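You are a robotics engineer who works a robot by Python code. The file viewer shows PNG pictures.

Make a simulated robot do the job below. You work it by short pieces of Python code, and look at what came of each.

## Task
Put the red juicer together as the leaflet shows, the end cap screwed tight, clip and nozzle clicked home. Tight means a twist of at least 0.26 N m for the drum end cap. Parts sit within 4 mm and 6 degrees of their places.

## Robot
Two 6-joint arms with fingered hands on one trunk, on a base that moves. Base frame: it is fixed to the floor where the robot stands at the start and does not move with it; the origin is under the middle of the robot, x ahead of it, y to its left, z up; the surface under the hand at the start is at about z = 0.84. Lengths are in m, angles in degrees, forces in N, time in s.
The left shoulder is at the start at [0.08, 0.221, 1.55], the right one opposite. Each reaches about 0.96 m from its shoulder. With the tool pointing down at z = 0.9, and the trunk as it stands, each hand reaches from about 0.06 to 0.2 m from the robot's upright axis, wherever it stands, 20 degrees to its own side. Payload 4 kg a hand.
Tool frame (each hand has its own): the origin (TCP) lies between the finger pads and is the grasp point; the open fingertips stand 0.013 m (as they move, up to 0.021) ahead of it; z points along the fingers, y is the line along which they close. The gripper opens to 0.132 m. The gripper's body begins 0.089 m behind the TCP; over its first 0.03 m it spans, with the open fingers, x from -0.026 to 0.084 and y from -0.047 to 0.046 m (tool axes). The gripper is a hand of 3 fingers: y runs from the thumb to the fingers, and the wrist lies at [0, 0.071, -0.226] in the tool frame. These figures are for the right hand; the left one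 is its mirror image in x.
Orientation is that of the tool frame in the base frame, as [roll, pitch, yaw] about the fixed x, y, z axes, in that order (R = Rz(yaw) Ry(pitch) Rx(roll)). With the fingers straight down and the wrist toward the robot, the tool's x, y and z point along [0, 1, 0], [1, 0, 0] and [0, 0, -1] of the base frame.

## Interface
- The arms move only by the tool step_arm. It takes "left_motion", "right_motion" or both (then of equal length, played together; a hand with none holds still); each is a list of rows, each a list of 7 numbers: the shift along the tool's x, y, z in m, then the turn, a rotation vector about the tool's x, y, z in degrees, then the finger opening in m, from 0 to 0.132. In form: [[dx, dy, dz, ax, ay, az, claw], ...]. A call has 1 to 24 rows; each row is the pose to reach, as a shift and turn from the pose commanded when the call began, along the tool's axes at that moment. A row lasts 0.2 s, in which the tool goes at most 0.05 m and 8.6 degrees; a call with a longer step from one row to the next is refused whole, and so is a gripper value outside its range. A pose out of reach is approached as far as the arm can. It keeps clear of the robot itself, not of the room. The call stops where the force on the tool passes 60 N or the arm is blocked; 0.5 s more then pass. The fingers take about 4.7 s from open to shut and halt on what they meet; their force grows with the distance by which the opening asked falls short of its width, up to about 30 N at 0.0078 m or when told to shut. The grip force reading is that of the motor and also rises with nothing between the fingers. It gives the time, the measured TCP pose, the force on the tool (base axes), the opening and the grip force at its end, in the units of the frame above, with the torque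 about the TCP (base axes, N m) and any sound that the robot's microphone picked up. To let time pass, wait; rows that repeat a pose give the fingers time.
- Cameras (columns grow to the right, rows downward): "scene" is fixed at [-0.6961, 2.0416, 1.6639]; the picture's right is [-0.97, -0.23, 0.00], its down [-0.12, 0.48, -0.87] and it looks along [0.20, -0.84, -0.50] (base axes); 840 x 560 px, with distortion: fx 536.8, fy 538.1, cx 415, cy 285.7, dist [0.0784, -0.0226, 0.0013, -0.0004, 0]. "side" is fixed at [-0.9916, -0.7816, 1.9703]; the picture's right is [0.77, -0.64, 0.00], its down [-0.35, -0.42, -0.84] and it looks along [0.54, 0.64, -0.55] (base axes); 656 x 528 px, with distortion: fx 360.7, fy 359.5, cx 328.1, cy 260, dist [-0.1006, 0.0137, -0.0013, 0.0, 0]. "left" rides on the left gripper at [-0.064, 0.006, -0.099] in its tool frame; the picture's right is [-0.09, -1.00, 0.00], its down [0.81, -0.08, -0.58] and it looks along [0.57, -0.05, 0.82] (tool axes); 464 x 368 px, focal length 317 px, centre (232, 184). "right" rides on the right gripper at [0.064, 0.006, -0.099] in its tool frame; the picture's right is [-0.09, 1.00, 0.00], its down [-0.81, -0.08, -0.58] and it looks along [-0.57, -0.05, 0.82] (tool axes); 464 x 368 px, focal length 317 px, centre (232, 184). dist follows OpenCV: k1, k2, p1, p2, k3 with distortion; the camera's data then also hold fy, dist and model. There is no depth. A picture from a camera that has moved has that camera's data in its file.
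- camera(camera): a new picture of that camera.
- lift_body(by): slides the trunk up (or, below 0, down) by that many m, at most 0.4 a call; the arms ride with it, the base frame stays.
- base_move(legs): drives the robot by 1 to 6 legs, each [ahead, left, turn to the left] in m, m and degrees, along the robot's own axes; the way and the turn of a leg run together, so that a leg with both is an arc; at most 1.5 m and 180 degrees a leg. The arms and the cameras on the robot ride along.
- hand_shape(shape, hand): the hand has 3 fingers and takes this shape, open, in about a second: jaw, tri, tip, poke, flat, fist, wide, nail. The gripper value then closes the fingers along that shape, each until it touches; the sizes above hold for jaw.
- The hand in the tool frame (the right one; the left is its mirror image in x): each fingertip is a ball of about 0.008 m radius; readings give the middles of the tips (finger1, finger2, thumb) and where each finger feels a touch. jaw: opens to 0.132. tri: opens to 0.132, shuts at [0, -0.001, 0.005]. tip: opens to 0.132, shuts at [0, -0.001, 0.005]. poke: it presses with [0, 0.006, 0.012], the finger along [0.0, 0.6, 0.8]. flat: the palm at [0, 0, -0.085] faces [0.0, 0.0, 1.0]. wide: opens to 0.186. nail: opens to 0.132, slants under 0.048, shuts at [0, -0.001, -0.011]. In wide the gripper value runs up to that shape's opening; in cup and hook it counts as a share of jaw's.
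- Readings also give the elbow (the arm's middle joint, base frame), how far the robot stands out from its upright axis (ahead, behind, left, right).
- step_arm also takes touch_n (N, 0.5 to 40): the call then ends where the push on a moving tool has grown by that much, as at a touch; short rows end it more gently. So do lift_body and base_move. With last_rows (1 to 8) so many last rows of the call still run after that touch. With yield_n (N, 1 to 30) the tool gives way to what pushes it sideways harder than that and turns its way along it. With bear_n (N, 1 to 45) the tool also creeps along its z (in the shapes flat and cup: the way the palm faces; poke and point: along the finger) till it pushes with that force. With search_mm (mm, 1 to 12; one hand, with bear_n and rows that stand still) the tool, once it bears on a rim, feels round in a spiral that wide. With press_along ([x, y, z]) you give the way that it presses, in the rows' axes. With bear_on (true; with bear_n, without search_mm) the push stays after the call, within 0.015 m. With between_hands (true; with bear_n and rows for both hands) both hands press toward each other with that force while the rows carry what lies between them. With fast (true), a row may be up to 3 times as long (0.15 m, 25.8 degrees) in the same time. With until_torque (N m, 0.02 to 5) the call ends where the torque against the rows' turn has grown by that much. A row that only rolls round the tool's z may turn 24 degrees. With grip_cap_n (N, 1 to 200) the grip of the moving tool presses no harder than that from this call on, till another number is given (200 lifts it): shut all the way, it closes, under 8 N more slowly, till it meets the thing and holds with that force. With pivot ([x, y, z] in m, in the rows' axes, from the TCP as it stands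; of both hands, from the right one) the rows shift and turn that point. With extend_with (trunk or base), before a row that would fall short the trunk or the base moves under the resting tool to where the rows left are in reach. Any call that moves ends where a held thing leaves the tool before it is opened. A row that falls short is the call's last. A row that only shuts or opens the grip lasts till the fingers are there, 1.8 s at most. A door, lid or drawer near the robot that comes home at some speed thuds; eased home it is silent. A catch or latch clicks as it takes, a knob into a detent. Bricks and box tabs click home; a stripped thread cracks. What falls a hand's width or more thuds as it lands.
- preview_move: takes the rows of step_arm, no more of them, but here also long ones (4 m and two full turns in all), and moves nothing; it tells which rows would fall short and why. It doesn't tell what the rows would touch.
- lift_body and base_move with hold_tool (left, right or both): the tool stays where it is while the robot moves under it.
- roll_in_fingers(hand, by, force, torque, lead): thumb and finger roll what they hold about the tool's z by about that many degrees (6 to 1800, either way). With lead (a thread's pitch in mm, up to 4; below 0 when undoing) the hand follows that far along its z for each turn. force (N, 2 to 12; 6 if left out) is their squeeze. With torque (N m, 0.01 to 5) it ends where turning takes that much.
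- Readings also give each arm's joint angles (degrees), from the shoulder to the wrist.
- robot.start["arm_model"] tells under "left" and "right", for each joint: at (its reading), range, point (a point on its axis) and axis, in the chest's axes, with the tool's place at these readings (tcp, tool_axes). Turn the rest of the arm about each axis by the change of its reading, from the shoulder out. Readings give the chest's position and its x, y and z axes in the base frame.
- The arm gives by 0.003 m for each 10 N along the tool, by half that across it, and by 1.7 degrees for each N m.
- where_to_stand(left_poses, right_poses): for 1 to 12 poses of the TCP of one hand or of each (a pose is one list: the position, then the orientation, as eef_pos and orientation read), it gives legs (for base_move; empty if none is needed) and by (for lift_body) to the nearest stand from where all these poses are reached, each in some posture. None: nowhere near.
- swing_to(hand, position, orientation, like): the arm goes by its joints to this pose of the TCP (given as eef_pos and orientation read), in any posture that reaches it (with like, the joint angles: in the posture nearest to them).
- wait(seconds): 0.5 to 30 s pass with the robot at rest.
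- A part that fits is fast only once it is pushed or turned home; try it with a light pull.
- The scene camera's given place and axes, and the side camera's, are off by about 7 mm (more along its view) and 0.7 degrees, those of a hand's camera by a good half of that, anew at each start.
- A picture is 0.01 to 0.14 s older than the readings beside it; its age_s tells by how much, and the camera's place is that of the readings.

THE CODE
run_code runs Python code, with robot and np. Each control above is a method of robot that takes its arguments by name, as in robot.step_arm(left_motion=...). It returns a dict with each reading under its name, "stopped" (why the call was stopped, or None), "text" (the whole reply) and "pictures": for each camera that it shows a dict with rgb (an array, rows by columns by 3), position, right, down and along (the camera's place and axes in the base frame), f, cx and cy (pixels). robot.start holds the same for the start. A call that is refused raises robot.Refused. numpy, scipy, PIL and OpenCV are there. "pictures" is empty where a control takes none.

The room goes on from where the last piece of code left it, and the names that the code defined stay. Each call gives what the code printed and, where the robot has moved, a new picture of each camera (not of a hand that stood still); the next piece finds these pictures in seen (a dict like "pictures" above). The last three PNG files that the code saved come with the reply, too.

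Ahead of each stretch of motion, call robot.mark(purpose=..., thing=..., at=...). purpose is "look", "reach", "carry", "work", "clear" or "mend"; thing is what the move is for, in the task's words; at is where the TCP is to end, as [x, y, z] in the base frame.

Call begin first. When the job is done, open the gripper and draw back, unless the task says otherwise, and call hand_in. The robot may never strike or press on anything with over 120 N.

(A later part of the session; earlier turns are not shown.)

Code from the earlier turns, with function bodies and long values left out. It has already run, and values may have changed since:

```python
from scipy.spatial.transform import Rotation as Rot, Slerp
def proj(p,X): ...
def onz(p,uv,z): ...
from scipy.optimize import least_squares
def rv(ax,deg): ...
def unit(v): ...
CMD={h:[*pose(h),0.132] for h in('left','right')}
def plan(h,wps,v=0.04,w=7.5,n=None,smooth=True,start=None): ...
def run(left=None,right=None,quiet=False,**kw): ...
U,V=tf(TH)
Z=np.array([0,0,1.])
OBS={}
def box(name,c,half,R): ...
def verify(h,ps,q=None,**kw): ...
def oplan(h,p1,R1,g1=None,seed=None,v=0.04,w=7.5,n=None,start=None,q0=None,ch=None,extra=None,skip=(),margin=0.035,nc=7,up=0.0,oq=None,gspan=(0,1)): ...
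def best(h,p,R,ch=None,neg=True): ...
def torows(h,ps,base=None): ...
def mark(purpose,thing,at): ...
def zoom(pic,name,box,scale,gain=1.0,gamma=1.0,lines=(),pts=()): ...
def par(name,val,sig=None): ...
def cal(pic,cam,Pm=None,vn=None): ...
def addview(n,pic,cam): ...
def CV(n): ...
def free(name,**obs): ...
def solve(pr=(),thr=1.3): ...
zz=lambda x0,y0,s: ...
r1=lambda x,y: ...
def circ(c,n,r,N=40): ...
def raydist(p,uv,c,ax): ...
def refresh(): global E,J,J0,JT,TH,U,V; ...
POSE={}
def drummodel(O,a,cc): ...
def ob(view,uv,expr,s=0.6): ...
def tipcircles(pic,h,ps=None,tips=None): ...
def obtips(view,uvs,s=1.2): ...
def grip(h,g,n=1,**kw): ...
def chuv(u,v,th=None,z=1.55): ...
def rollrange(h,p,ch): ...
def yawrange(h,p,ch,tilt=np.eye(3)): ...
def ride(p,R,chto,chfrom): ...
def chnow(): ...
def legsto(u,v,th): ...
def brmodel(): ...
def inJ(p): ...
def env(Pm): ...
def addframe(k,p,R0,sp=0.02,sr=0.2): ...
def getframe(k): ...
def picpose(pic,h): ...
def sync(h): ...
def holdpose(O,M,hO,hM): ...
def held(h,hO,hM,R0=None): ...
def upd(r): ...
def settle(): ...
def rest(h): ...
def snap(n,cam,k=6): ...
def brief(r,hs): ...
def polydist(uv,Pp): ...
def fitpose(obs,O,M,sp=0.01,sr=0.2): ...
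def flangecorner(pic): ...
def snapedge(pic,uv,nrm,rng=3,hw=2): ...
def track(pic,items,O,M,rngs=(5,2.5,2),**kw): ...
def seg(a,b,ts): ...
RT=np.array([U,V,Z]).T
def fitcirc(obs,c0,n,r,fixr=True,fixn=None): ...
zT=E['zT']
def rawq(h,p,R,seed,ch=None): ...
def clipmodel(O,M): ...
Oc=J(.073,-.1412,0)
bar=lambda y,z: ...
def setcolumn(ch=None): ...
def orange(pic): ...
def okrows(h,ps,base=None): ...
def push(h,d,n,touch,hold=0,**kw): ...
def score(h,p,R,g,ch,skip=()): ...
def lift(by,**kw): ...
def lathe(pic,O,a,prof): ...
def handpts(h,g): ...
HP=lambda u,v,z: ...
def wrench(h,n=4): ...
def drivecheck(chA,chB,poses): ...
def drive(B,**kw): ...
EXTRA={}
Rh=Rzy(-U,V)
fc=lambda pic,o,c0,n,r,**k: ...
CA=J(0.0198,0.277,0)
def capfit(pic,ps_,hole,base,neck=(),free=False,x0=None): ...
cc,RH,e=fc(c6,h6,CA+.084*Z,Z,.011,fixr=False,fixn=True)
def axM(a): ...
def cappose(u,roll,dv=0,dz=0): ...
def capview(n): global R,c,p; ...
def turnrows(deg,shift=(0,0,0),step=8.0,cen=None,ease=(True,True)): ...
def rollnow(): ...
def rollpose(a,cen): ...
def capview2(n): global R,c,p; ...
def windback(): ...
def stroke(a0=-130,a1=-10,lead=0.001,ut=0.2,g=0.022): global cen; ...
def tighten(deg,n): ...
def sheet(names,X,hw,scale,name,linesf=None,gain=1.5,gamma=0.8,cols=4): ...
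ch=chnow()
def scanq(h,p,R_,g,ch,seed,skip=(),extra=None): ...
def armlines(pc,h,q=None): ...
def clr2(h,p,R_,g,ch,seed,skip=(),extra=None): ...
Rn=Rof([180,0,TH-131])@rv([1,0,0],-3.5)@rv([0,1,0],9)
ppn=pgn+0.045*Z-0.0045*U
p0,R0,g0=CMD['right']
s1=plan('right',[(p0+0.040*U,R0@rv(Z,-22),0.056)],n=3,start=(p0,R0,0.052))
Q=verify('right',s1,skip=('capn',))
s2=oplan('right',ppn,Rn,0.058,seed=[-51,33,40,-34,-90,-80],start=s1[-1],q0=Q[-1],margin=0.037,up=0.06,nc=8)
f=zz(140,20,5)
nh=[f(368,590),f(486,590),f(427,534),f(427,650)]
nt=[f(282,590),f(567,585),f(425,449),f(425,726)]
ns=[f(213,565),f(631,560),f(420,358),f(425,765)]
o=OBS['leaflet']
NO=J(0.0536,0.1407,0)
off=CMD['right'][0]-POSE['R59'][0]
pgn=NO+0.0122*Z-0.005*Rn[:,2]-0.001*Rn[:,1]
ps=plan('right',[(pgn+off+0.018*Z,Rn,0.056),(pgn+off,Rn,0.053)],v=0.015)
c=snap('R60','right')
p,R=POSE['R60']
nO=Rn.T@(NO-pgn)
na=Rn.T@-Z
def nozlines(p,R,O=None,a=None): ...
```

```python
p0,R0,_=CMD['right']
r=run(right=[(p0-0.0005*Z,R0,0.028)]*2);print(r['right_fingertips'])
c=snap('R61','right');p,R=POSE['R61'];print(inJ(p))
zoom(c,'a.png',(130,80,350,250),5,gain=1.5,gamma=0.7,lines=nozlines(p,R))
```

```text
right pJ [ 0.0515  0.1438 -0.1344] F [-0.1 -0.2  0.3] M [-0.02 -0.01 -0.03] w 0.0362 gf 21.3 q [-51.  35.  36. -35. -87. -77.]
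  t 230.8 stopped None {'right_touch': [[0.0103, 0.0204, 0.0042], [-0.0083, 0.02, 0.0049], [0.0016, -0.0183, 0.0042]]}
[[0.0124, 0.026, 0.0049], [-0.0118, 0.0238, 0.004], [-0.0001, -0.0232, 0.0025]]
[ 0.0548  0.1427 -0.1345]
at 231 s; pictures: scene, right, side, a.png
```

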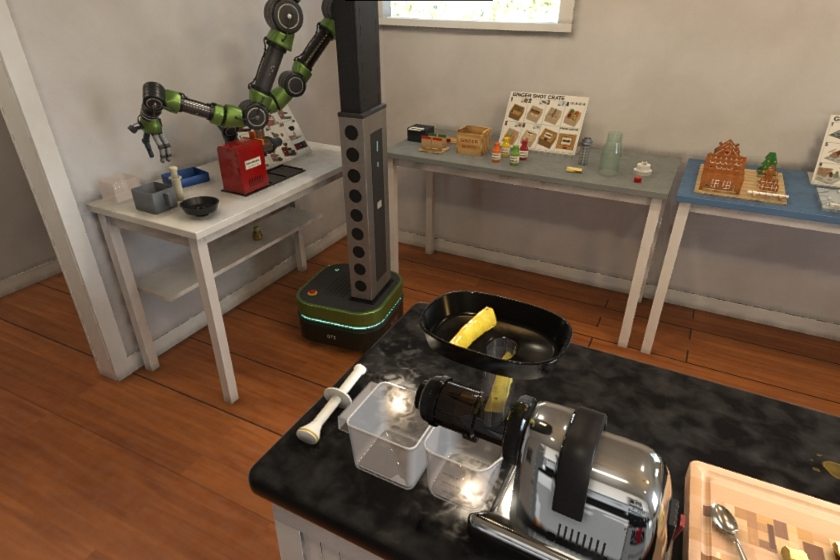

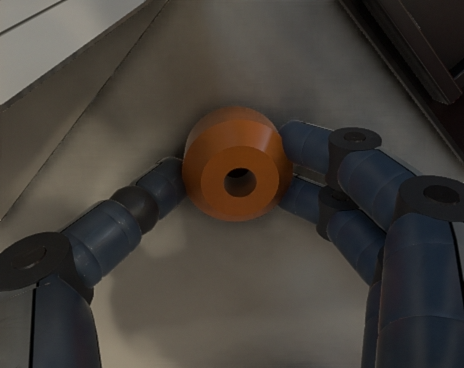

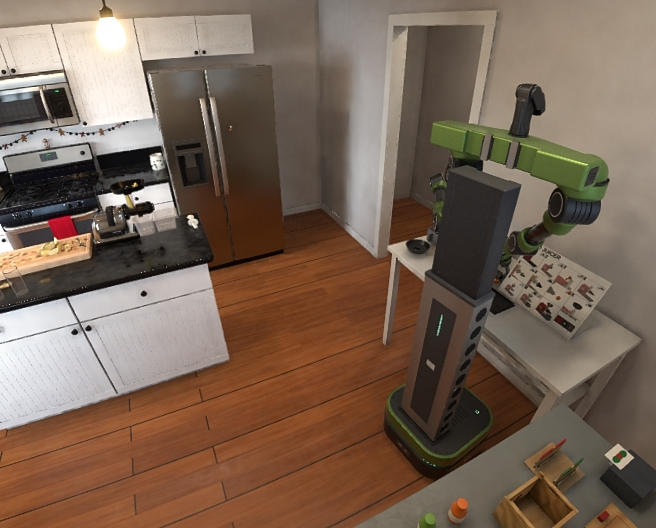

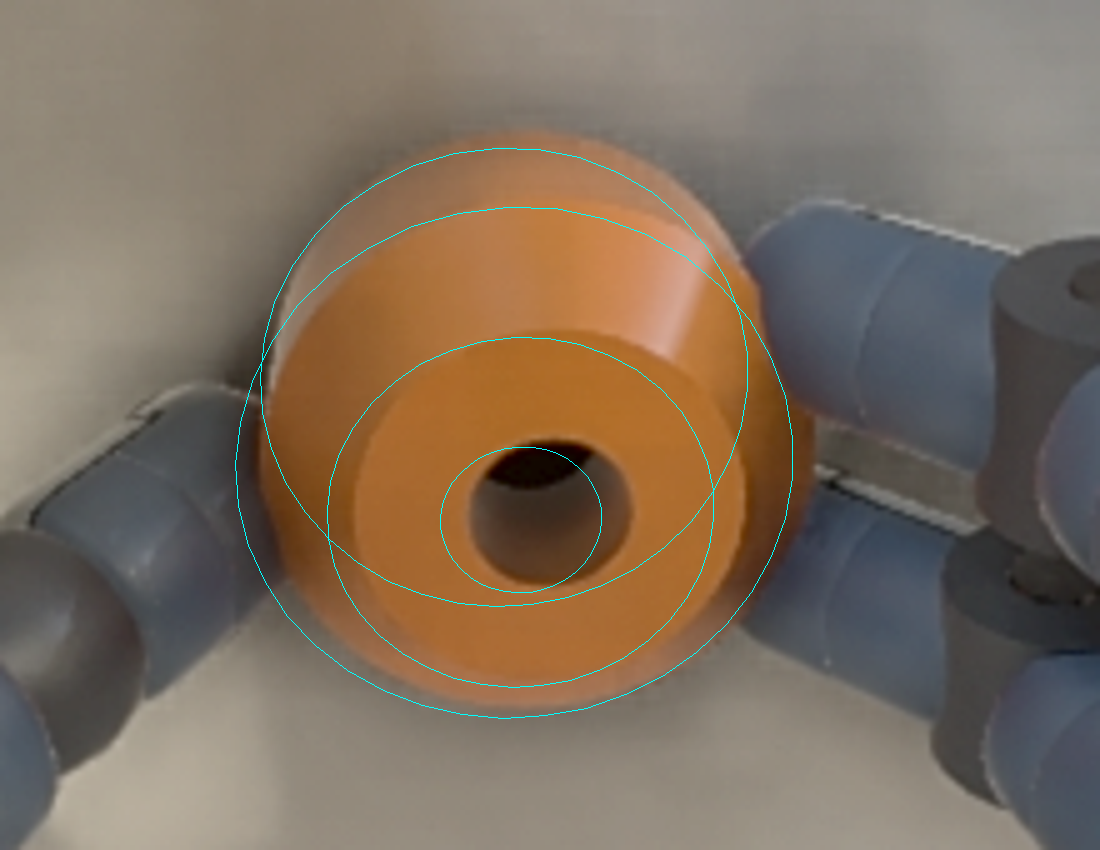

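```python
from scipy.ndimage import map_coordinates,gaussian_filter
def edgepts(pic,P,rng=2.5,thr=2.0,keep=None):
    im=gaussian_filter(pic['rgb'].astype(float),(0.6,0.6,0));uv=proj(pic,P);t=np.gradient(uv,axis=0);n=np.c_[t[:,1],-t[:,0]];n/=np.linalg.norm(n,axis=1)[:,None];t=np.c_[-n[:,1],n[:,0]]
    s=np.arange(-rng-0.5,rng+0.51,0.125);out=[]
    for i,(a,nn,tt) in enumerate(zip(uv,n,t)):
        if keep is not None and not keep[i]: continue
        pr=0
        for k in(-1,0,1):
            q=a+s[:,None]*nn+k*tt-0.5;pr=pr+np.array([map_coordinates(im[...,ch_],[q[:,1],q[:,0]],order=1,mode='nearest') for ch_ in range(3)])/3
        g=np.linalg.norm(pr[:,8:]-pr[:,:-8],axis=0);j=g.argmax()
        if 0<j<len(g)-1 and g[j]>thr: out.append(a+s[j+4]*nn)
    return np.array(out).reshape(-1,2)
def pdist(uvs,Pp):
    a,b=Pp[:-1],Pp[1:];d=b-a;t=np.clip(((uvs[:,None]-a)*d).sum(2)/((d*d).sum(1)+1e-12),0,1);q=a+t[...,None]*d-uvs[:,None];D=np.linalg.norm(q,axis=2);j=D.argmin(1);i=np.arange(len(uvs))
    return D[i,j]*np.sign(q[i,j,0]*d[j,1]-q[i,j,1]*d[j,0])
def ringfit(pic,O,a,rings,it=(5,3,2,1.5),freeshape=False,fixa=False,name=None,box_=(130,80,350,250),sc=5):
    "rings: (h,r,arc) arc: None=all, or min cos toward the camera side; axis a points from top to base"
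    rings=[list(x) for x in rings]
    for rng in it:
        obs=[]
        for h,r_,arc in rings:
            P=circ(O-a*h,a,r_,72);w=pic['position']-O;w=unit(w-a*(w@a));cs=(P-(O-a*h))@w/r_
            obs.append(edgepts(pic,P,rng,keep=None if arc is None else (cs>arc if arc>-2 else np.abs(cs)>0.7)))
        e1=unit(np.cross(a,[.3,.9,.2]));e2=np.cross(a,e1)
        def geo(x):
            rr=[[h+(x[5+2*i] if freeshape else 0),r_+(x[6+2*i] if freeshape else 0),arc] for i,(h,r_,arc) in enumerate(rings)]
            return O+x[:3],unit(a+x[3]*e1+x[4]*e2),rr
        def res(x):
            O_,a_,rr=geo(x);o=[pdist(ob,proj(pic,circ(O_-a_*h,a_,r_,120))) for ob,(h,r_,_) in zip(obs,rr) if len(ob)]
            if fixa: o.append(x[3:5]*1e4)
            if freeshape: o+=[x[5:]*300,[x[5]*1e5,(x[:3]@a)*1e5]]
            return np.concatenate(o)
        s=least_squares(res,np.zeros(5+2*len(rings)*freeshape),x_scale=.001,loss='soft_l1',f_scale=0.3);O,a,rings=geo(s.x)
    print('n',[len(o) for o in obs],'med',np.median(np.abs(s.fun)).round(2))
    if name: zoom(pic,name,box_,sc,gain=1.5,gamma=.7,lines=[circ(O-a*h,a,r_) for h,r_,_ in rings])
    return O,a,rings
NR=[(0,.0211,0.75),(.019,.0211,None),(.026,.0139,None),(.026,.0058,None)]
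c6=CV('R60');p6,R6=POSE['R60']
O,a,_=ringfit(c6,p6+R6@nO,-Z,NR);print(inJ(O),np.degrees(RT.T@a).round(1))
O,a,NR2=ringfit(c6,np.r_[O[:2],zT],-Z,NR,freeshape=True,fixa=True,it=(2,1.5));print(inJ(O),[np.round(x[:2],4) for x in NR2])
O,a,_=ringfit(c6,O,-Z,NR2);print(inJ(O),np.degrees(RT.T@a).round(1),(R6.T@(O-p6)).round(4),np.degrees(R6.T@a).round(1))
O,a,_=ringfit(c,p+R@(nO+[0.001,0.0015,0]),R@na,NR2,name='a.png');print((R.T@(O-p)).round(4),np.degrees(R.T@a).round(1))
```

```text
n [16, 70, 72, 72] med 0.24
[ 0.0541  0.1398 -0.1519] [  0.3  -0.1 -57.3]
n [16, 71, 72, 72] med 0.12
[ 0.0541  0.1398 -0.1517] [array([-0.    ,  0.0211]), array([0.019 , 0.0209]), array([0.026 , 0.0139]), array([0.0262, 0.0058])]
n [16, 71, 72, 72] med 0.12
[ 0.0541  0.1398 -0.1517] [  0.1   0.1 -57.3] [-0.0014 -0.0003  0.0178] [-8.6 -3.7 56.5]
n [16, 66, 72, 72] med 0.12
[-0.0004  0.0017  0.0165] [-7.4 -5.1 56.6]
at 231 s; pictures: a.png
```

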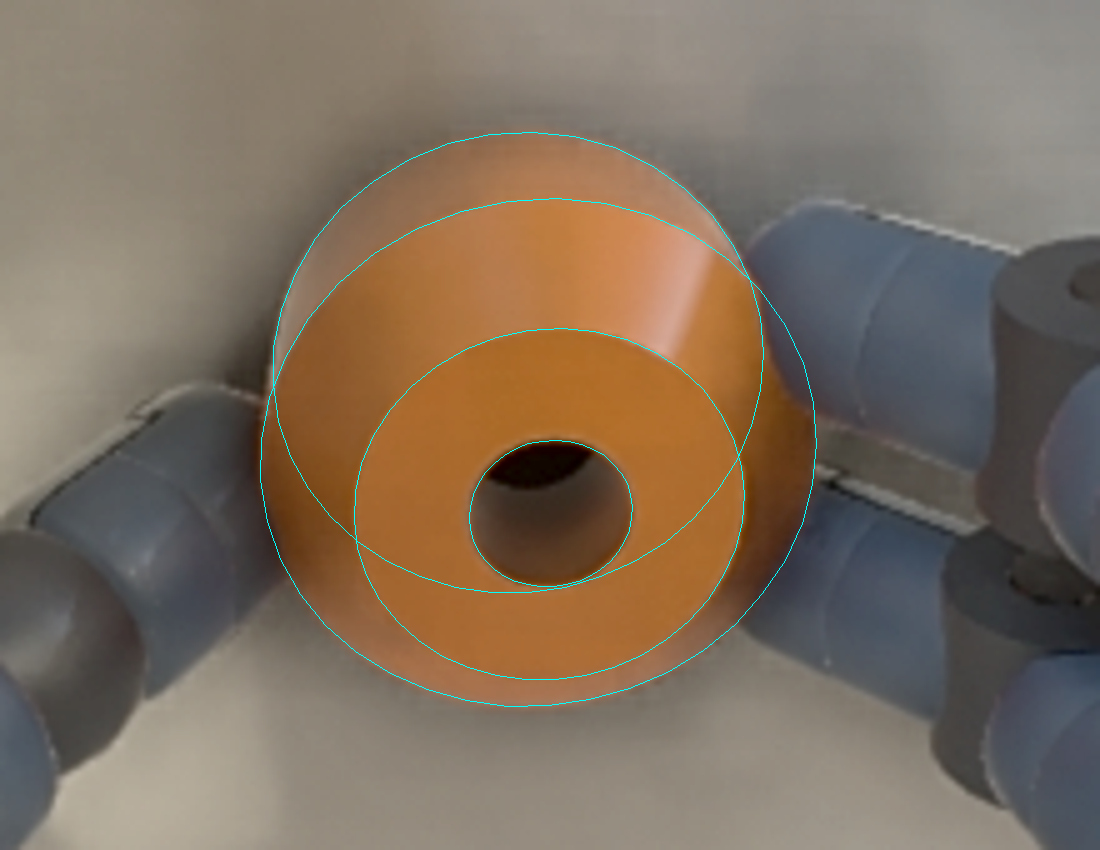

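```python
nO=R.T@(O-p);na=R.T@a
c8=CV('R58');CR=[(.004,.04,0.0),(.074,.0211,-0.2),(.084,RH,None)]
O,a,_=ringfit(c8,J(0.087,0,-0.0015),unit(-U+0.03*Z-0.01*V),CR,it=(5,4,3,2));print(inJ(O),inJ(O-a*.084),np.degrees(RT.T@a).round(1))
for n in ('R57','R56'):
    O,a,_=ringfit(CV(n),J(0.087,0,-0.0015),unit(-U+0.01*Z),CR,it=(5,4,3,2));print(inJ(O),inJ(O-a*.084),np.degrees(RT.T@a).round(1))
O,a,_=ringfit(CV('R46'),CA-0.002*U,-Z,CR,it=(5,4,3,2));print('upright',inJ(O),np.degrees(RT.T@a).round(1))
OBS.pop('nozzle',None);HN=np.array([[0,0,0.005,0.024]]);EXTRA['right']=HN
def nozpose(u,roll,dv=0,dz=0,ax=None):
    R_=Rh@rv(Z,roll)@axM(na).T
    if ax is not None: w=np.cross(-U,ax);R_=Rot.from_rotvec(w).as_matrix()@R_
    return J(u,dv,dz)-R_@nO,R_
for ro in (-50,-70,-90,-110): print(ro,clr2('right',*nozpose(0.188,ro),0.036,ch,[-5,-26,104,53,-85,-75]))
```

```text
n [35, 40, 72] med 0.49
[ 0.0902  0.0003 -0.0014] [ 0.1742  0.0006 -0.0023] [-57.3  -0.2   0.7]
n [31, 38, 72] med 0.51
[ 0.0902  0.0003 -0.0016] [ 0.1742  0.001  -0.0019] [-57.3  -0.5   0.2]
n [33, 39, 72] med 0.57
[ 0.0903 -0.     -0.0014] [ 0.1743  0.0005 -0.0015] [-57.3  -0.3   0.1]
n [36, 41, 65] med 0.36
upright [ 0.0175  0.2782 -0.1507] [ -0.8   0.1 -57.3]
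-50 (0.018, [-1.0, -19.0, 91.0, 63.0, -101.0, -71.0], [('capn', 0.018, 'fing'), ('capd', 0.056, 'fing'), ('leaflet', 0.077, 'wrist')])
-70 (0.019, [-2.0, -21.0, 96.0, 58.0, -91.0, -86.0], [('capn', 0.019, 'fing'), ('capd', 0.056, 'fing'), ('drum', 0.09, 'fing')])
-90 (0.019, [-2.0, -24.0, 100.0, 56.0, -80.0, -100.0], [('capn', 0.019, 'fing'), ('capd', 0.056, 'fing'), ('drum', 0.09, 'fing')])
-110 (0.018, [-3.0, -27.0, 103.0, 57.0, -68.0, -116.0], [('capn', 0.018, 'fing'), ('capd', 0.056, 'fing'), ('drum', 0.09, 'fing')])
at 231 s; pictures: none, as the robot has not moved
```

```python
box('capn',J(0.151,0,-0.002),[0.023,0.022,0.022],RT)
p0,R0,g0=CMD['right'];g0=0.026
s1=plan('right',[(p0+0.025*Z-0.012*U,R0,g0)],n=2);Q=verify('right',s1,extra=HN)
p1,R1=nozpose(0.186,-70,0.0006,-0.0018)
s2=oplan('right',p1,R1,g0,seed=[-2,-21,96,58,-91,-86],start=s1[-1],q0=Q[-1],extra=HN,margin=0.037,up=0.06,nc=8)
q=Q[-1]
for x in s2[::2]:
    s=clr2('right',x[0],x[1],0.036,ch,q);q=s[1];print(inJ(x[0]).round(3),s)
```

```text
rows 2 maxerr 0.0000 at 1 qmin [-51.  36.  36. -35. -90. -79.] qmax [-51.  36.  38. -34. -88. -78.] end [-51.  36.  38. -34. -90. -79.] maxstep 2.0
clear {'table': (0.002, 0, 'held'), 'motor': (0.023, 0, 'wrist'), 'leaflet': (0.029, 0, 'body'), 'bracket': (0.039, 0, 'wrist'), 'chute': (0.008, 0, 'fore'), 'clip': (0.044, 0, 'fore'), 'prop': (0.019, 0, 'fing')}
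rows 17 maxerr 0.0000 at 12 qmin [ -50.  -20.   41.  -32. -109.  -86.] qmax [ -1.  36. 101.  58. -91. -63.] end [ -2. -20.  95.  58. -91. -86.] maxstep 7.0
clear {'table': (0.024, 0, 'held'), 'motor': (0.035, 0, 'fing'), 'leaflet': (0.036, 6, 'fing'), 'bracket': (0.047, 0, 'fing'), 'chute': (0.02, 0, 'fore'), 'capd': (0.036, 11, 'held'), 'capn': (-0.001, 16, 'held'), 'prop': (0.03, 0, 'fing')}
[ 0.035  0.143 -0.101] (0.028, [-51.0, 36.0, 40.0, -32.0, -91.0, -79.0], [('prop', 0.028, 'fing'), ('motor', 0.032, 'fing'), ('leaflet', 0.037, 'fing')])
[ 0.015  0.141 -0.062] (0.036, [-48.0, 34.0, 53.0, -22.0, -98.0, -77.0], [('prop', 0.036, 'fing'), ('leaflet', 0.037, 'fing'), ('motor', 0.039, 'fing')])
[ 0.007  0.133 -0.022] (0.035, [-45.0, 29.0, 67.0, -12.0, -105.0, -71.0], [('leaflet', 0.035, 'fing'), ('prop', 0.035, 'fing'), ('motor', 0.038, 'fing')])
[0.02  0.123 0.01 ] (0.033, [-41.0, 21.0, 82.0, -1.0, -109.0, -65.0], [('leaflet', 0.033, 'fing'), ('motor', 0.034, 'fing'), ('prop', 0.036, 'fing')])
[0.066 0.114 0.02 ] (0.039, [-33.0, 11.0, 94.0, 12.0, -107.0, -63.0], [('leaflet', 0.039, 'fing'), ('prop', 0.045, 'fing'), ('motor', 0.053, 'fing')])
[0.125 0.106 0.017] (0.037, [-21.0, 1.0, 100.0, 25.0, -102.0, -67.0], [('leaflet', 0.037, 'body'), ('capd', 0.046, 'fing'), ('drum', 0.056, 'fing')])
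[0.178 0.088 0.01 ] (0.041, [-9.0, -7.0, 101.0, 37.0, -99.0, -74.0], [('leaflet', 0.041, 'body'), ('capd', 0.044, 'fing'), ('capn', 0.052, 'fing')])
[0.207 0.044 0.   ] (0.026, [-2.0, -15.0, 98.0, 50.0, -96.0, -82.0], [('capn', 0.026, 'fing'), ('capd', 0.06, 'fing'), ('leaflet', 0.064, 'wrist')])
[ 0.202  0.001 -0.005] (0.015, [-2.0, -21.0, 95.0, 58.0, -91.0, -85.0], [('capn', 0.015, 'fing'), ('capd', 0.054, 'fing'), ('drum', 0.088, 'fing')])
at 231 s; pictures: none, as the robot has not moved
```

```python
mark('carry','nozzle',nozpose(0.163,-70,0.0006,-0.0018)[0])
r=run(right=s1+s2)
def nozview(n,capfit_=True):
    global c,p,R,nO,na,On,an,Oc,ac
    c=snap(n,'right');p,R=POSE[n]
    On,an,_=ringfit(c,p+R@nO,R@na,NR2,it=(4,2,1.5));nO=R.T@(On-p);na=R.T@an;print('in hand',nO.round(4),np.degrees(na).round(1),'| nozzle',inJ(On),np.degrees(RT.T@an).round(1))
    L=[circ(On-an*h,an,r_) for h,r_,_ in NR2]
    if capfit_:
        Oc,ac,_=ringfit(c,J(0.090,0.0003,-0.0014),unit(-U+0.005*Z-0.005*V),[(.004,.04,-0.1)],fixa=True,it=(5,4,3,2));print('cap',inJ(Oc),inJ(Oc-ac*.084))
        L+=[circ(Oc-ac*h,ac,r_) for h,r_ in((.004,.04),(.074,.0213),(.084,.0165))]
    zoom(c,'a.png',(130,0,350,240),4,gain=1.5,gamma=0.7,lines=L)
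    zoom(c,'b.png',(130,0,350,240),4,gain=1.8,gamma=0.7)
nozview('R62')
```

```text
right pJ [ 0.1991  0.0019 -0.0051] F [-0.9  0.5 -0.4] M [0.01 0.   0.  ] w 0.0356 gf 20.8 q [ -2. -21.  96.  58. -91. -86.]
  t 235.1 stopped None {'right_touch': [[0.01, 0.0212, 0.0042], [-0.0088, 0.0184, 0.0045], [0.0019, -0.0179, 0.0048]]}
n [16, 65, 71, 72] med 0.13
in hand [-0.0001  0.0015  0.0166] [-6.8 -4.2 56.7] | nozzle [ 0.1855  0.0011 -0.0015] [-57.3  -0.2   1.1]
n [38] med 0.31
cap [ 0.0877  0.0015 -0.0009] [ 0.1717  0.002  -0.0013]
at 235 s; pictures: scene, right, side, a.png, b.png
```

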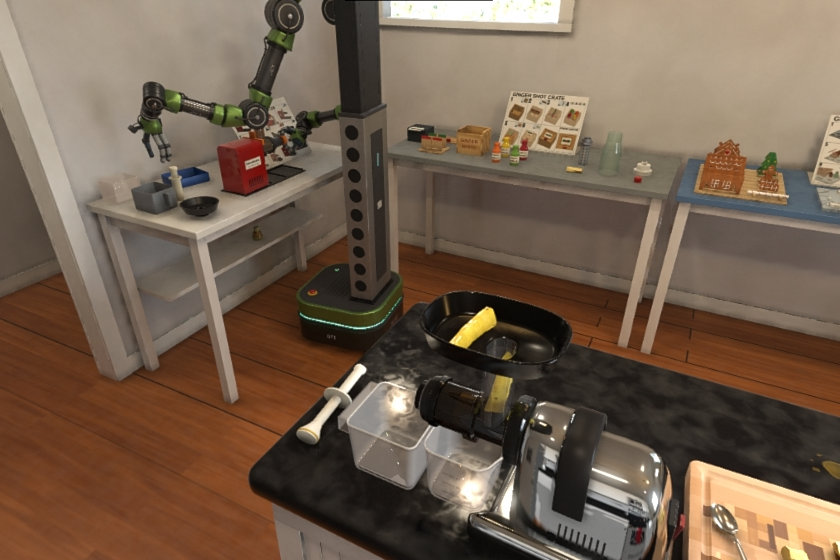

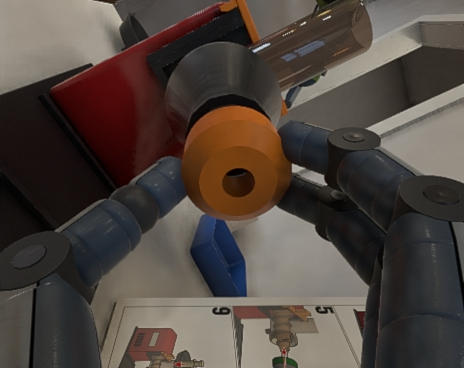

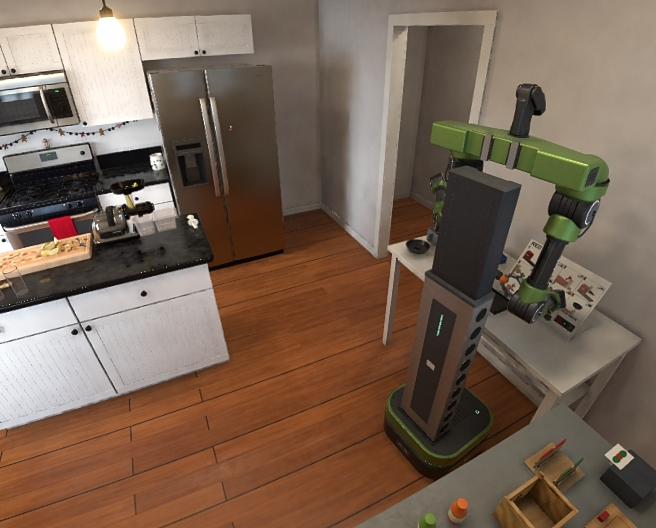

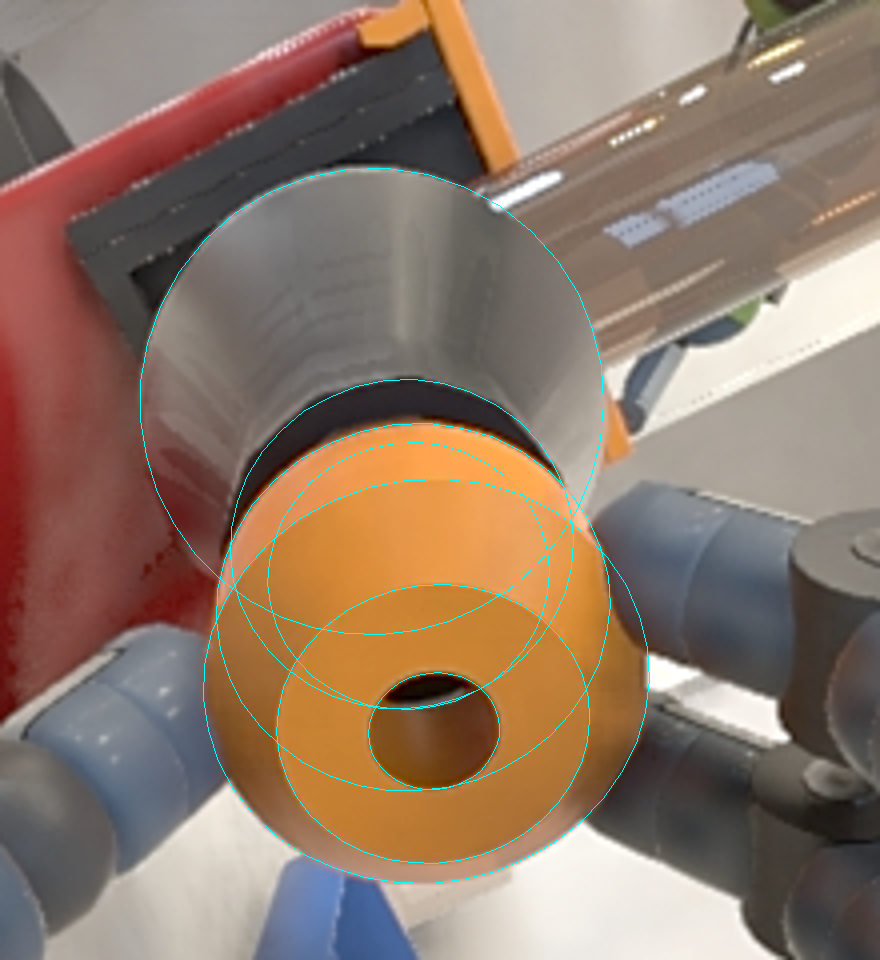

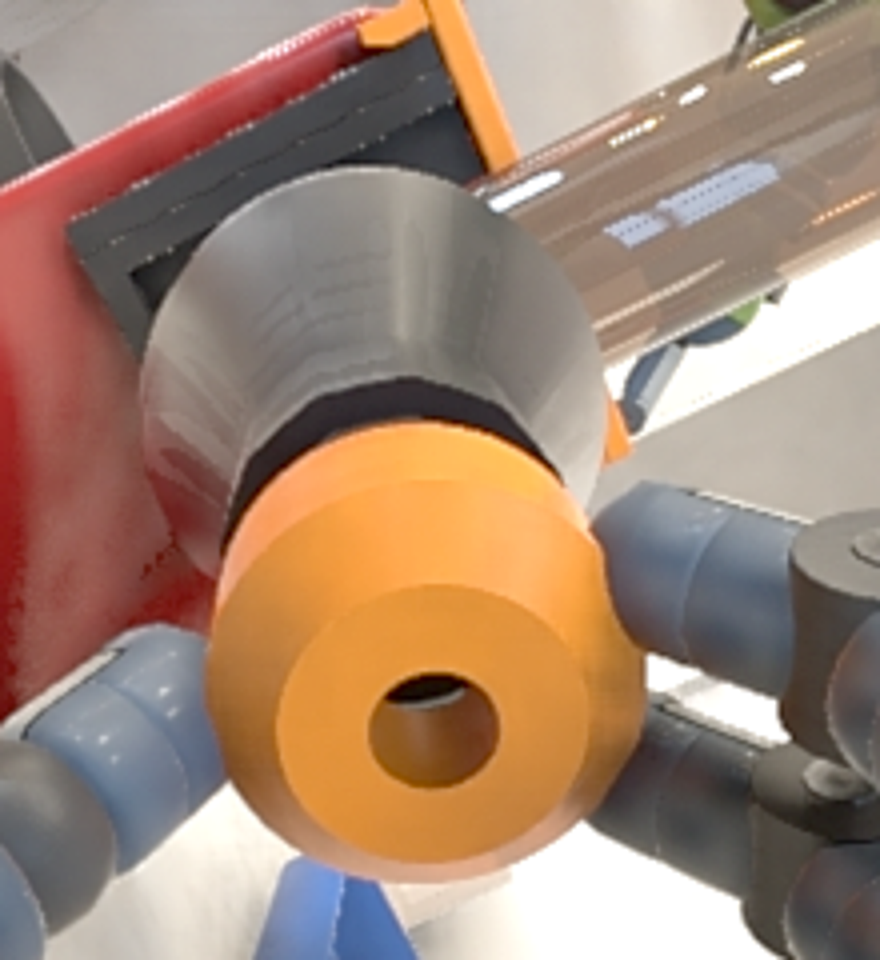

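```python
def relmove(h,O,a,O2,a2):
    "command pose that takes the held point O/axis a (as measured) to O2/a2"
    p0,R0,g=CMD[h];pm=POSE[list(POSE)[-1]][0];Q=Rot.from_rotvec(np.cross(a,a2)).as_matrix();return p0+(O2+Q@(pm-O)-pm),Q@R0,g
a2=unit(-U+0.005*Z-0.004*V)
w1=relmove('right',On,an,J(0.178,0.0016,-0.0018),a2)
ps=plan('right',[w1],n=2)+[(w1[0]-U*s,w1[1],w1[2]) for s in(.003,.006,.008,.010,.012,.014,.016,.018)]
mark('work','nozzle',nozpose(0.163,-70,0.0006,-0.0018)[0])
r=run(right=ps,touch_n=4)
nozview('R63')
```

```text
right pJ [ 0.1879  0.0022 -0.0063] F [ 1.9 -0.5  1.8] M [-0.    0.04  0.03] w 0.0352 gf 30.0 q [ -6. -20.  96.  59. -88. -84.]
  t 237.0 stopped stopped in row 7 (right hand): the force on the tool changed by as much as was asked; the commanded pose now lies on the row's line, as far along as the tool got {'right_touch': [[0.0097, 0.0212, 0.004], [-0.0089, 0.0174, 0.0041], [0.0024, -0.0182, 0.004]]}
n [16, 65, 71, 72] med 0.13
in hand [0.0008 0.0016 0.0164] [-3.9 -3.7 57. ] | nozzle [ 0.1734  0.0013 -0.0022] [-57.2  -2.8   2. ]
n [37] med 0.33
cap [ 0.0891  0.003  -0.0015] [ 0.1731  0.0034 -0.0019]
at 237 s; pictures: scene, right, side, a.png, b.png
```

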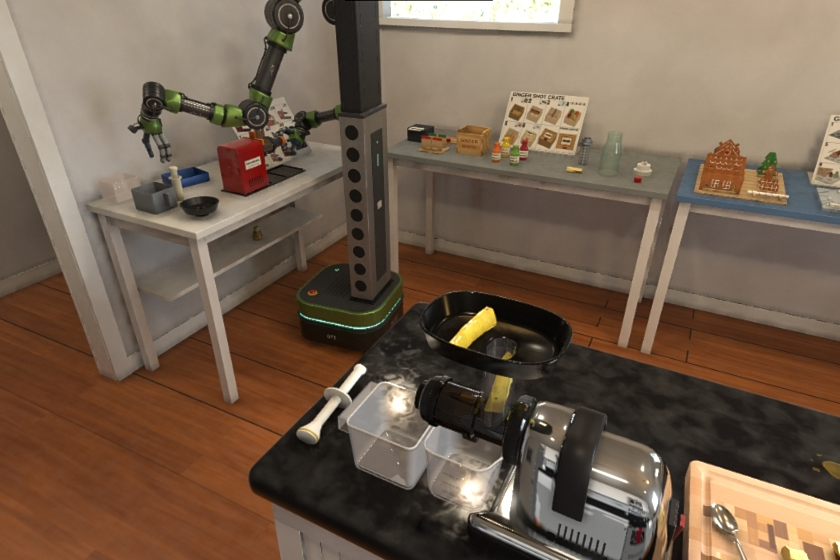

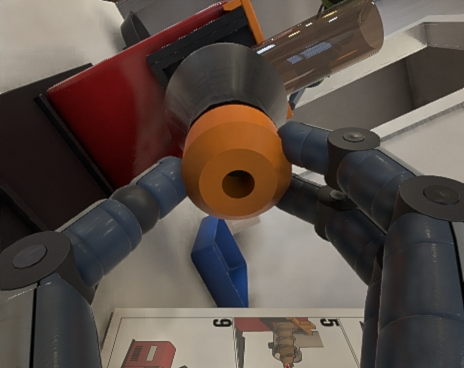

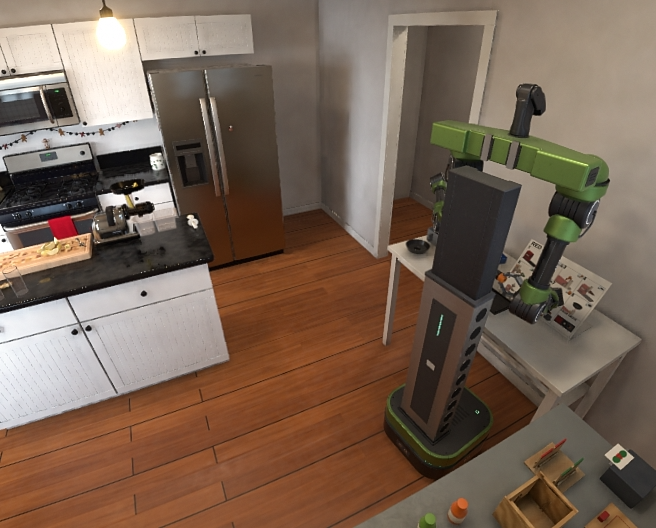

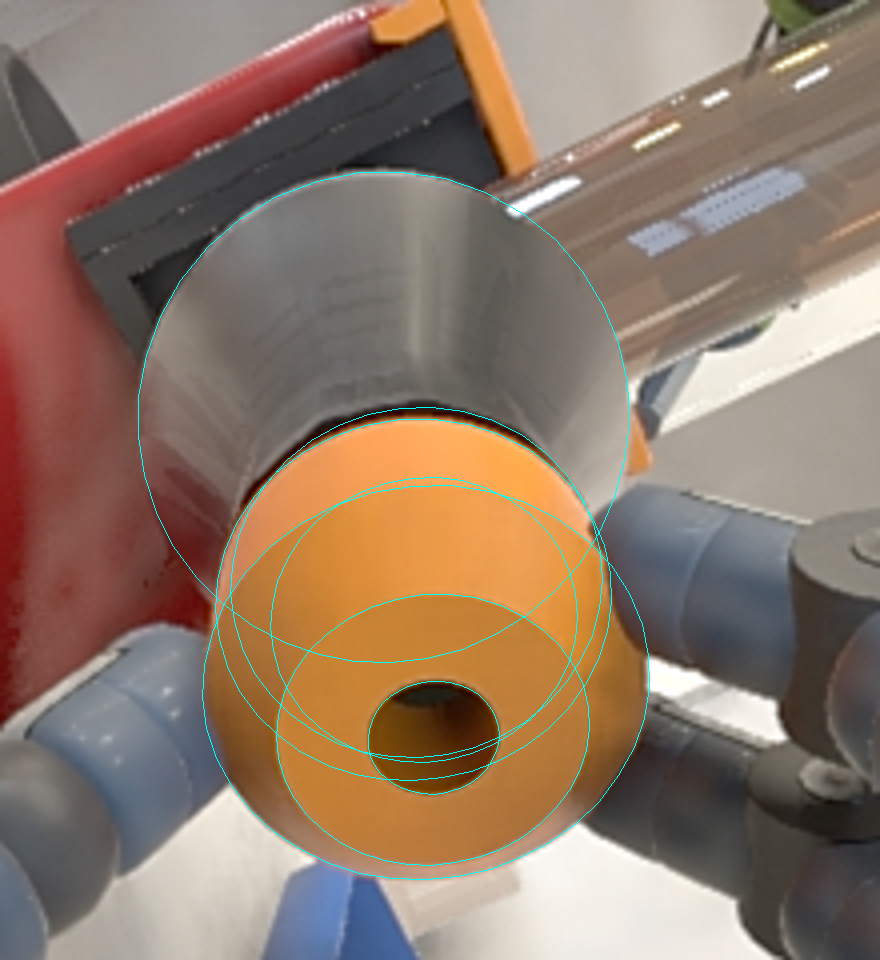

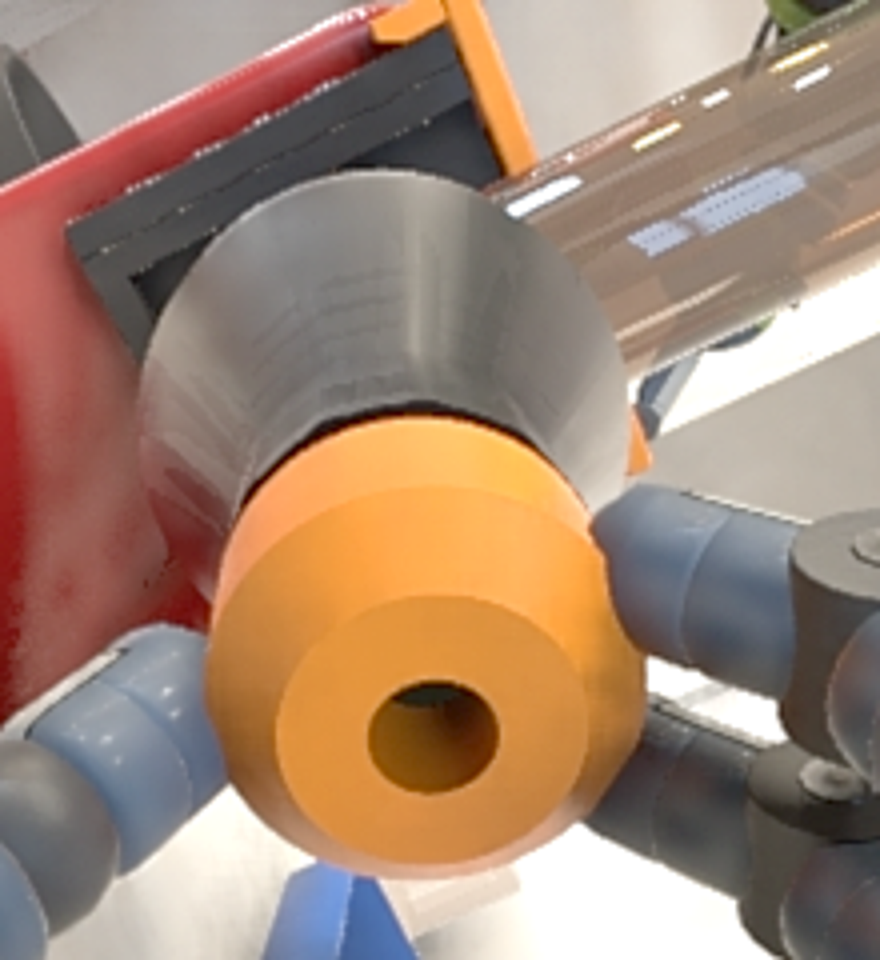

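```python
def poly12(O,a,r_,ph,N=8):
    e1=unit(V-a*(V@a));e2=np.cross(e1,a);t=np.radians(ph+np.arange(13)*30);Vx=O+r_*(np.cos(t)[:,None]*e1+np.sin(t)[:,None]*e2)
    return np.concatenate([np.linspace(Vx[i],Vx[i+1],N,endpoint=False) for i in range(12)]+[Vx[-1:]])
def polyfit(pic,O,a,r_,ph,arc,free,it=(3,2,1.5,1.2)):
    x=np.r_[RT.T@(O-J0),r_,ph/1e3]
    for rng in it:
        P=poly12(J(*x[:3]),a,x[3],x[4]*1e3);w=pic['position']-O;w=unit(w-a*(w@a));ob=edgepts(pic,P,rng,keep=((P-J(*x[:3]))@w/r_>arc))
        def res(y):
            z=x.copy();z[free]=y;return pdist(ob,proj(pic,poly12(J(*z[:3]),a,z[3],z[4]*1e3)))
        s=least_squares(res,x[free],x_scale=.001,loss='soft_l1',f_scale=.2);x[free]=s.x
    print(len(ob),np.median(np.abs(s.fun)).round(2),x.round(4));return x
ax=unit(-U+0.005*Z-0.004*V)
Oh,_,_=ringfit(c8,J(0.0902,0.0003,-0.0019),ax,[(.084,RH,None)],fixa=True,it=(3,2,1.5));print('hole',inJ(Oh-ax*.084))
for ph in (0,10,20): x8=polyfit(c8,J(0.1635,0.0005,-0.002),ax,.0215,ph,-0.5,[1,2,3,4])
```

```text
n [72] med 0.13
hole [ 0.1719  0.0013 -0.0036]
63 0.12 [ 0.1635  0.0008 -0.0026  0.022   0.001 ]
65 0.15 [ 0.1635  0.0007 -0.0025  0.0219 -0.0001]
65 0.16 [ 0.1635  0.0007 -0.0025  0.0219  0.0299]
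at 237 s; pictures: none, as the robot has not moved
```

```python
for n,O0 in(('R45',J(0.0198,0.277,0)),('R46',J(0.0177,0.278,0))):
    pc=CV(n);O0[2]=zT
    Ob,_,rg=ringfit(pc,O0,-Z,[(.004,.04,-3 if n=='R45' else -0.1)],fixa=True,freeshape=True,it=(3,2,1.5));print(n,'base',inJ(Ob),rg)
    for h in(.072,.075):
        x=polyfit(pc,O0+h*Z,-Z,.0217,15,-0.2,[0,1,3,4],it=(3,3,2,1.5,1.2))
for n in('R58','R57','R62','R63'):
    print(n)
    for u in(0.162,0.164): x=polyfit(CV(n),J(u,0.001,-0.002),ax,.0219,0.5,{'R58':-.5,'R57':0,'R62':0.3,'R63':0.6}[n],[1,2],it=(2,1.5,1.2))
```

```text
n [12] med 0.28
R45 base [ 0.0196  0.2775 -0.1517] [[np.float64(0.00399999987064471), np.float64(0.03992217415554089), -3]]
54 0.17 [ 0.019   0.277  -0.0797  0.0222  0.0135]
54 0.15 [ 0.0201  0.277  -0.0767  0.0217  0.0133]
n [36] med 0.34
R46 base [ 0.017   0.2781 -0.1517] [[np.float64(0.004000000608028032), np.float64(0.04028530380887287), -0.1]]
54 0.18 [ 0.0164  0.2781 -0.0797  0.0225  0.0134]
56 0.19 [ 0.0185  0.2781 -0.0767  0.0219  0.0136]
R58
65 0.31 [ 0.162   0.001  -0.003   0.0219  0.0005]
65 0.17 [ 0.164   0.0006 -0.0024  0.0219  0.0005]
R57
26 0.48 [ 0.162   0.0012 -0.0027  0.0219  0.0005]
47 0.2 [ 0.164   0.001  -0.002   0.0219  0.0005]
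R62
38 0.09 [ 0.162   0.0016 -0.0017  0.0219  0.0005]
38 0.13 [ 0.164   0.0012 -0.0017  0.0219  0.0005]
R63
11 0.3 [ 0.162   0.002  -0.0017  0.0219  0.0005]
6 0.21 [ 0.164   0.002  -0.0016  0.0219  0.0005]
at 237 s; pictures: none, as the robot has not moved
```

```python
w1=relmove('right',On,an,J(0.1740,0.0016,-0.0014),ax)
ps=plan('right',[w1],n=2)+[(w1[0]-U*s,w1[1],w1[2]) for s in(.001,.002,.003,.0045,.006,.0075,.009,.0105,.012,.0135)]
r=run(right=ps,touch_n=4)
nozview('R64');x=polyfit(c,J(0.163,0.001,-0.002),ax,.0219,0.5,0.6,[1,2],it=(2,1.5,1.2))
```

```text
right pJ [ 0.1883  0.0014 -0.0052] F [ 2.  -0.5 -0.2] M [0.02 0.01 0.07] w 0.0357 gf 29.6 q [ -6. -22.  98.  58. -86. -81.]
  t 238.6 stopped stopped in row 6 (right hand): the force on the tool changed by as much as was asked; the commanded pose now lies on the row's line, as far along as the tool got {'right_touch': [[0.0107, 0.02, 0.0039], [-0.0086, 0.0178, 0.0036], [0.0008, -0.0182, 0.004]]}
n [16, 64, 71, 72] med 0.12
in hand [0.0005 0.0014 0.0163] [-5.1 -3.3 57. ] | nozzle [ 0.1733 -0.0001 -0.001 ] [-57.3   0.9   0.3]
n [36] med 0.46
cap [ 0.088   0.0013 -0.0005] [ 0.172   0.0017 -0.001 ]
24 0.16 [ 0.163   0.0014 -0.0014  0.0219  0.0005]
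at 239 s; pictures: scene, right, side, a.png, b.png
```

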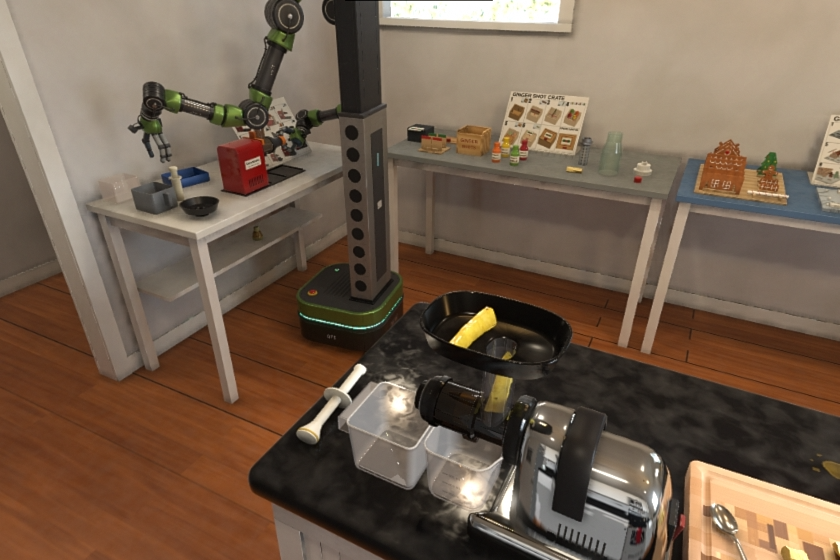

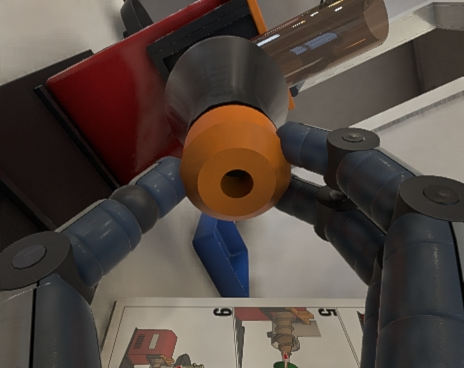

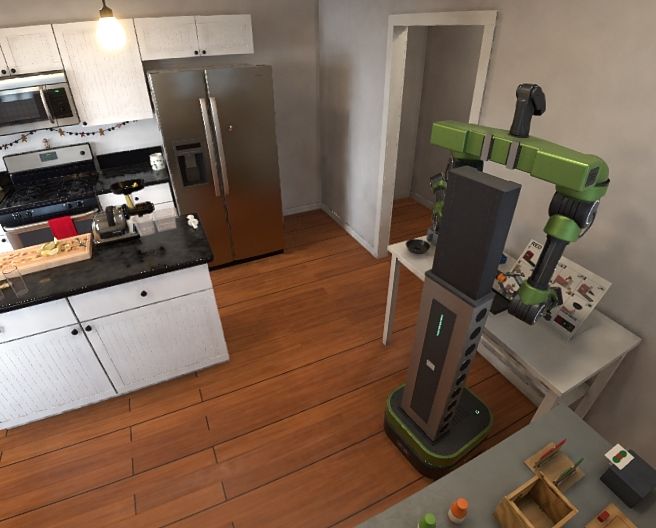

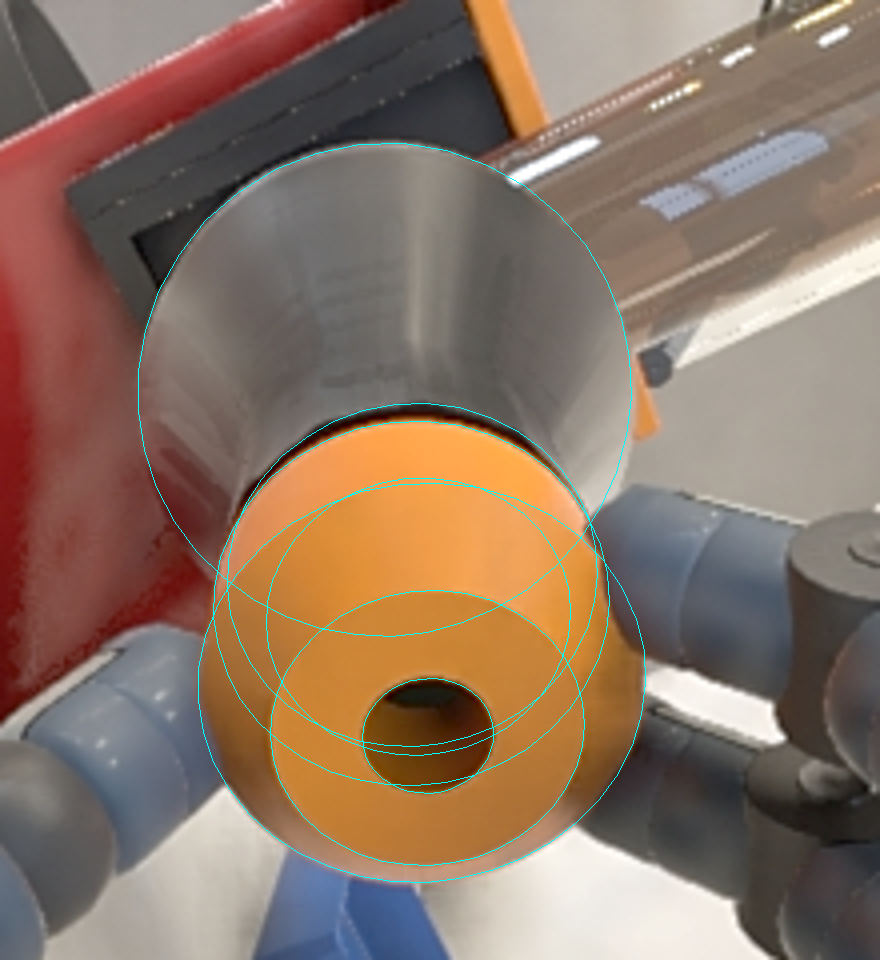

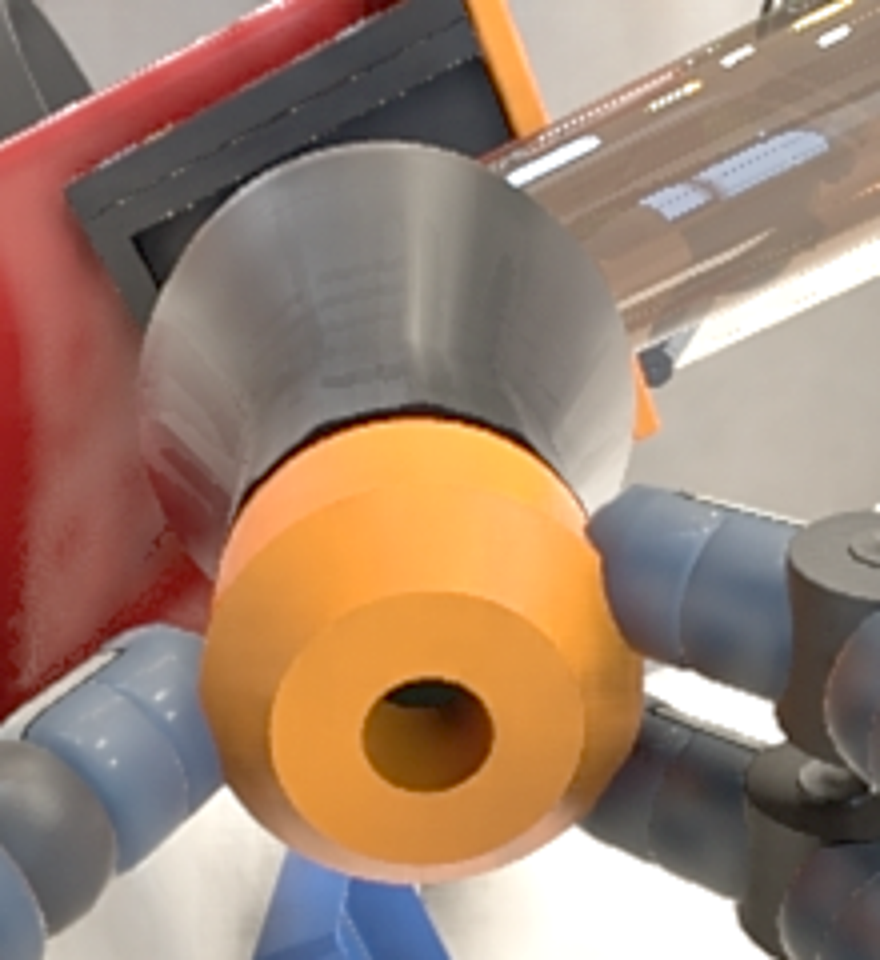

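```python
p0,R0,g0=CMD['right']
d=RT@np.array([0,0.0014,-0.0004])
ps=[(p0+d*t,R0,g0) for t in(.2,.4,.55,.7,.85,1,1,1)]
r=run(right=ps,bear_n=3,press_along=[float(x) for x in R0.T@ax])
nozview('R65')
```

```text
right pJ [ 0.1872  0.0018 -0.0045] F [ 3.1 -2.2  0.6] M [-0.01 -0.    0.06] w 0.0352 gf 29.5 q [ -6. -22.  98.  58. -86. -81.]
  t 240.3 stopped None {'right_touch': [[0.0097, 0.0197, 0.0044], [-0.0085, 0.0181, 0.0046], [0.0007, -0.0191, 0.0038]]}
n [16, 64, 70, 72] med 0.13
in hand [0.0008 0.0012 0.0161] [-4.4 -3.1 57. ] | nozzle [ 0.1737  0.0004 -0.0012] [-57.3   0.1   0.7]
n [35] med 0.3
cap [ 0.087   0.0016 -0.0008] [ 0.171   0.002  -0.0013]
at 240 s; pictures: scene, side, a.png, b.png
```

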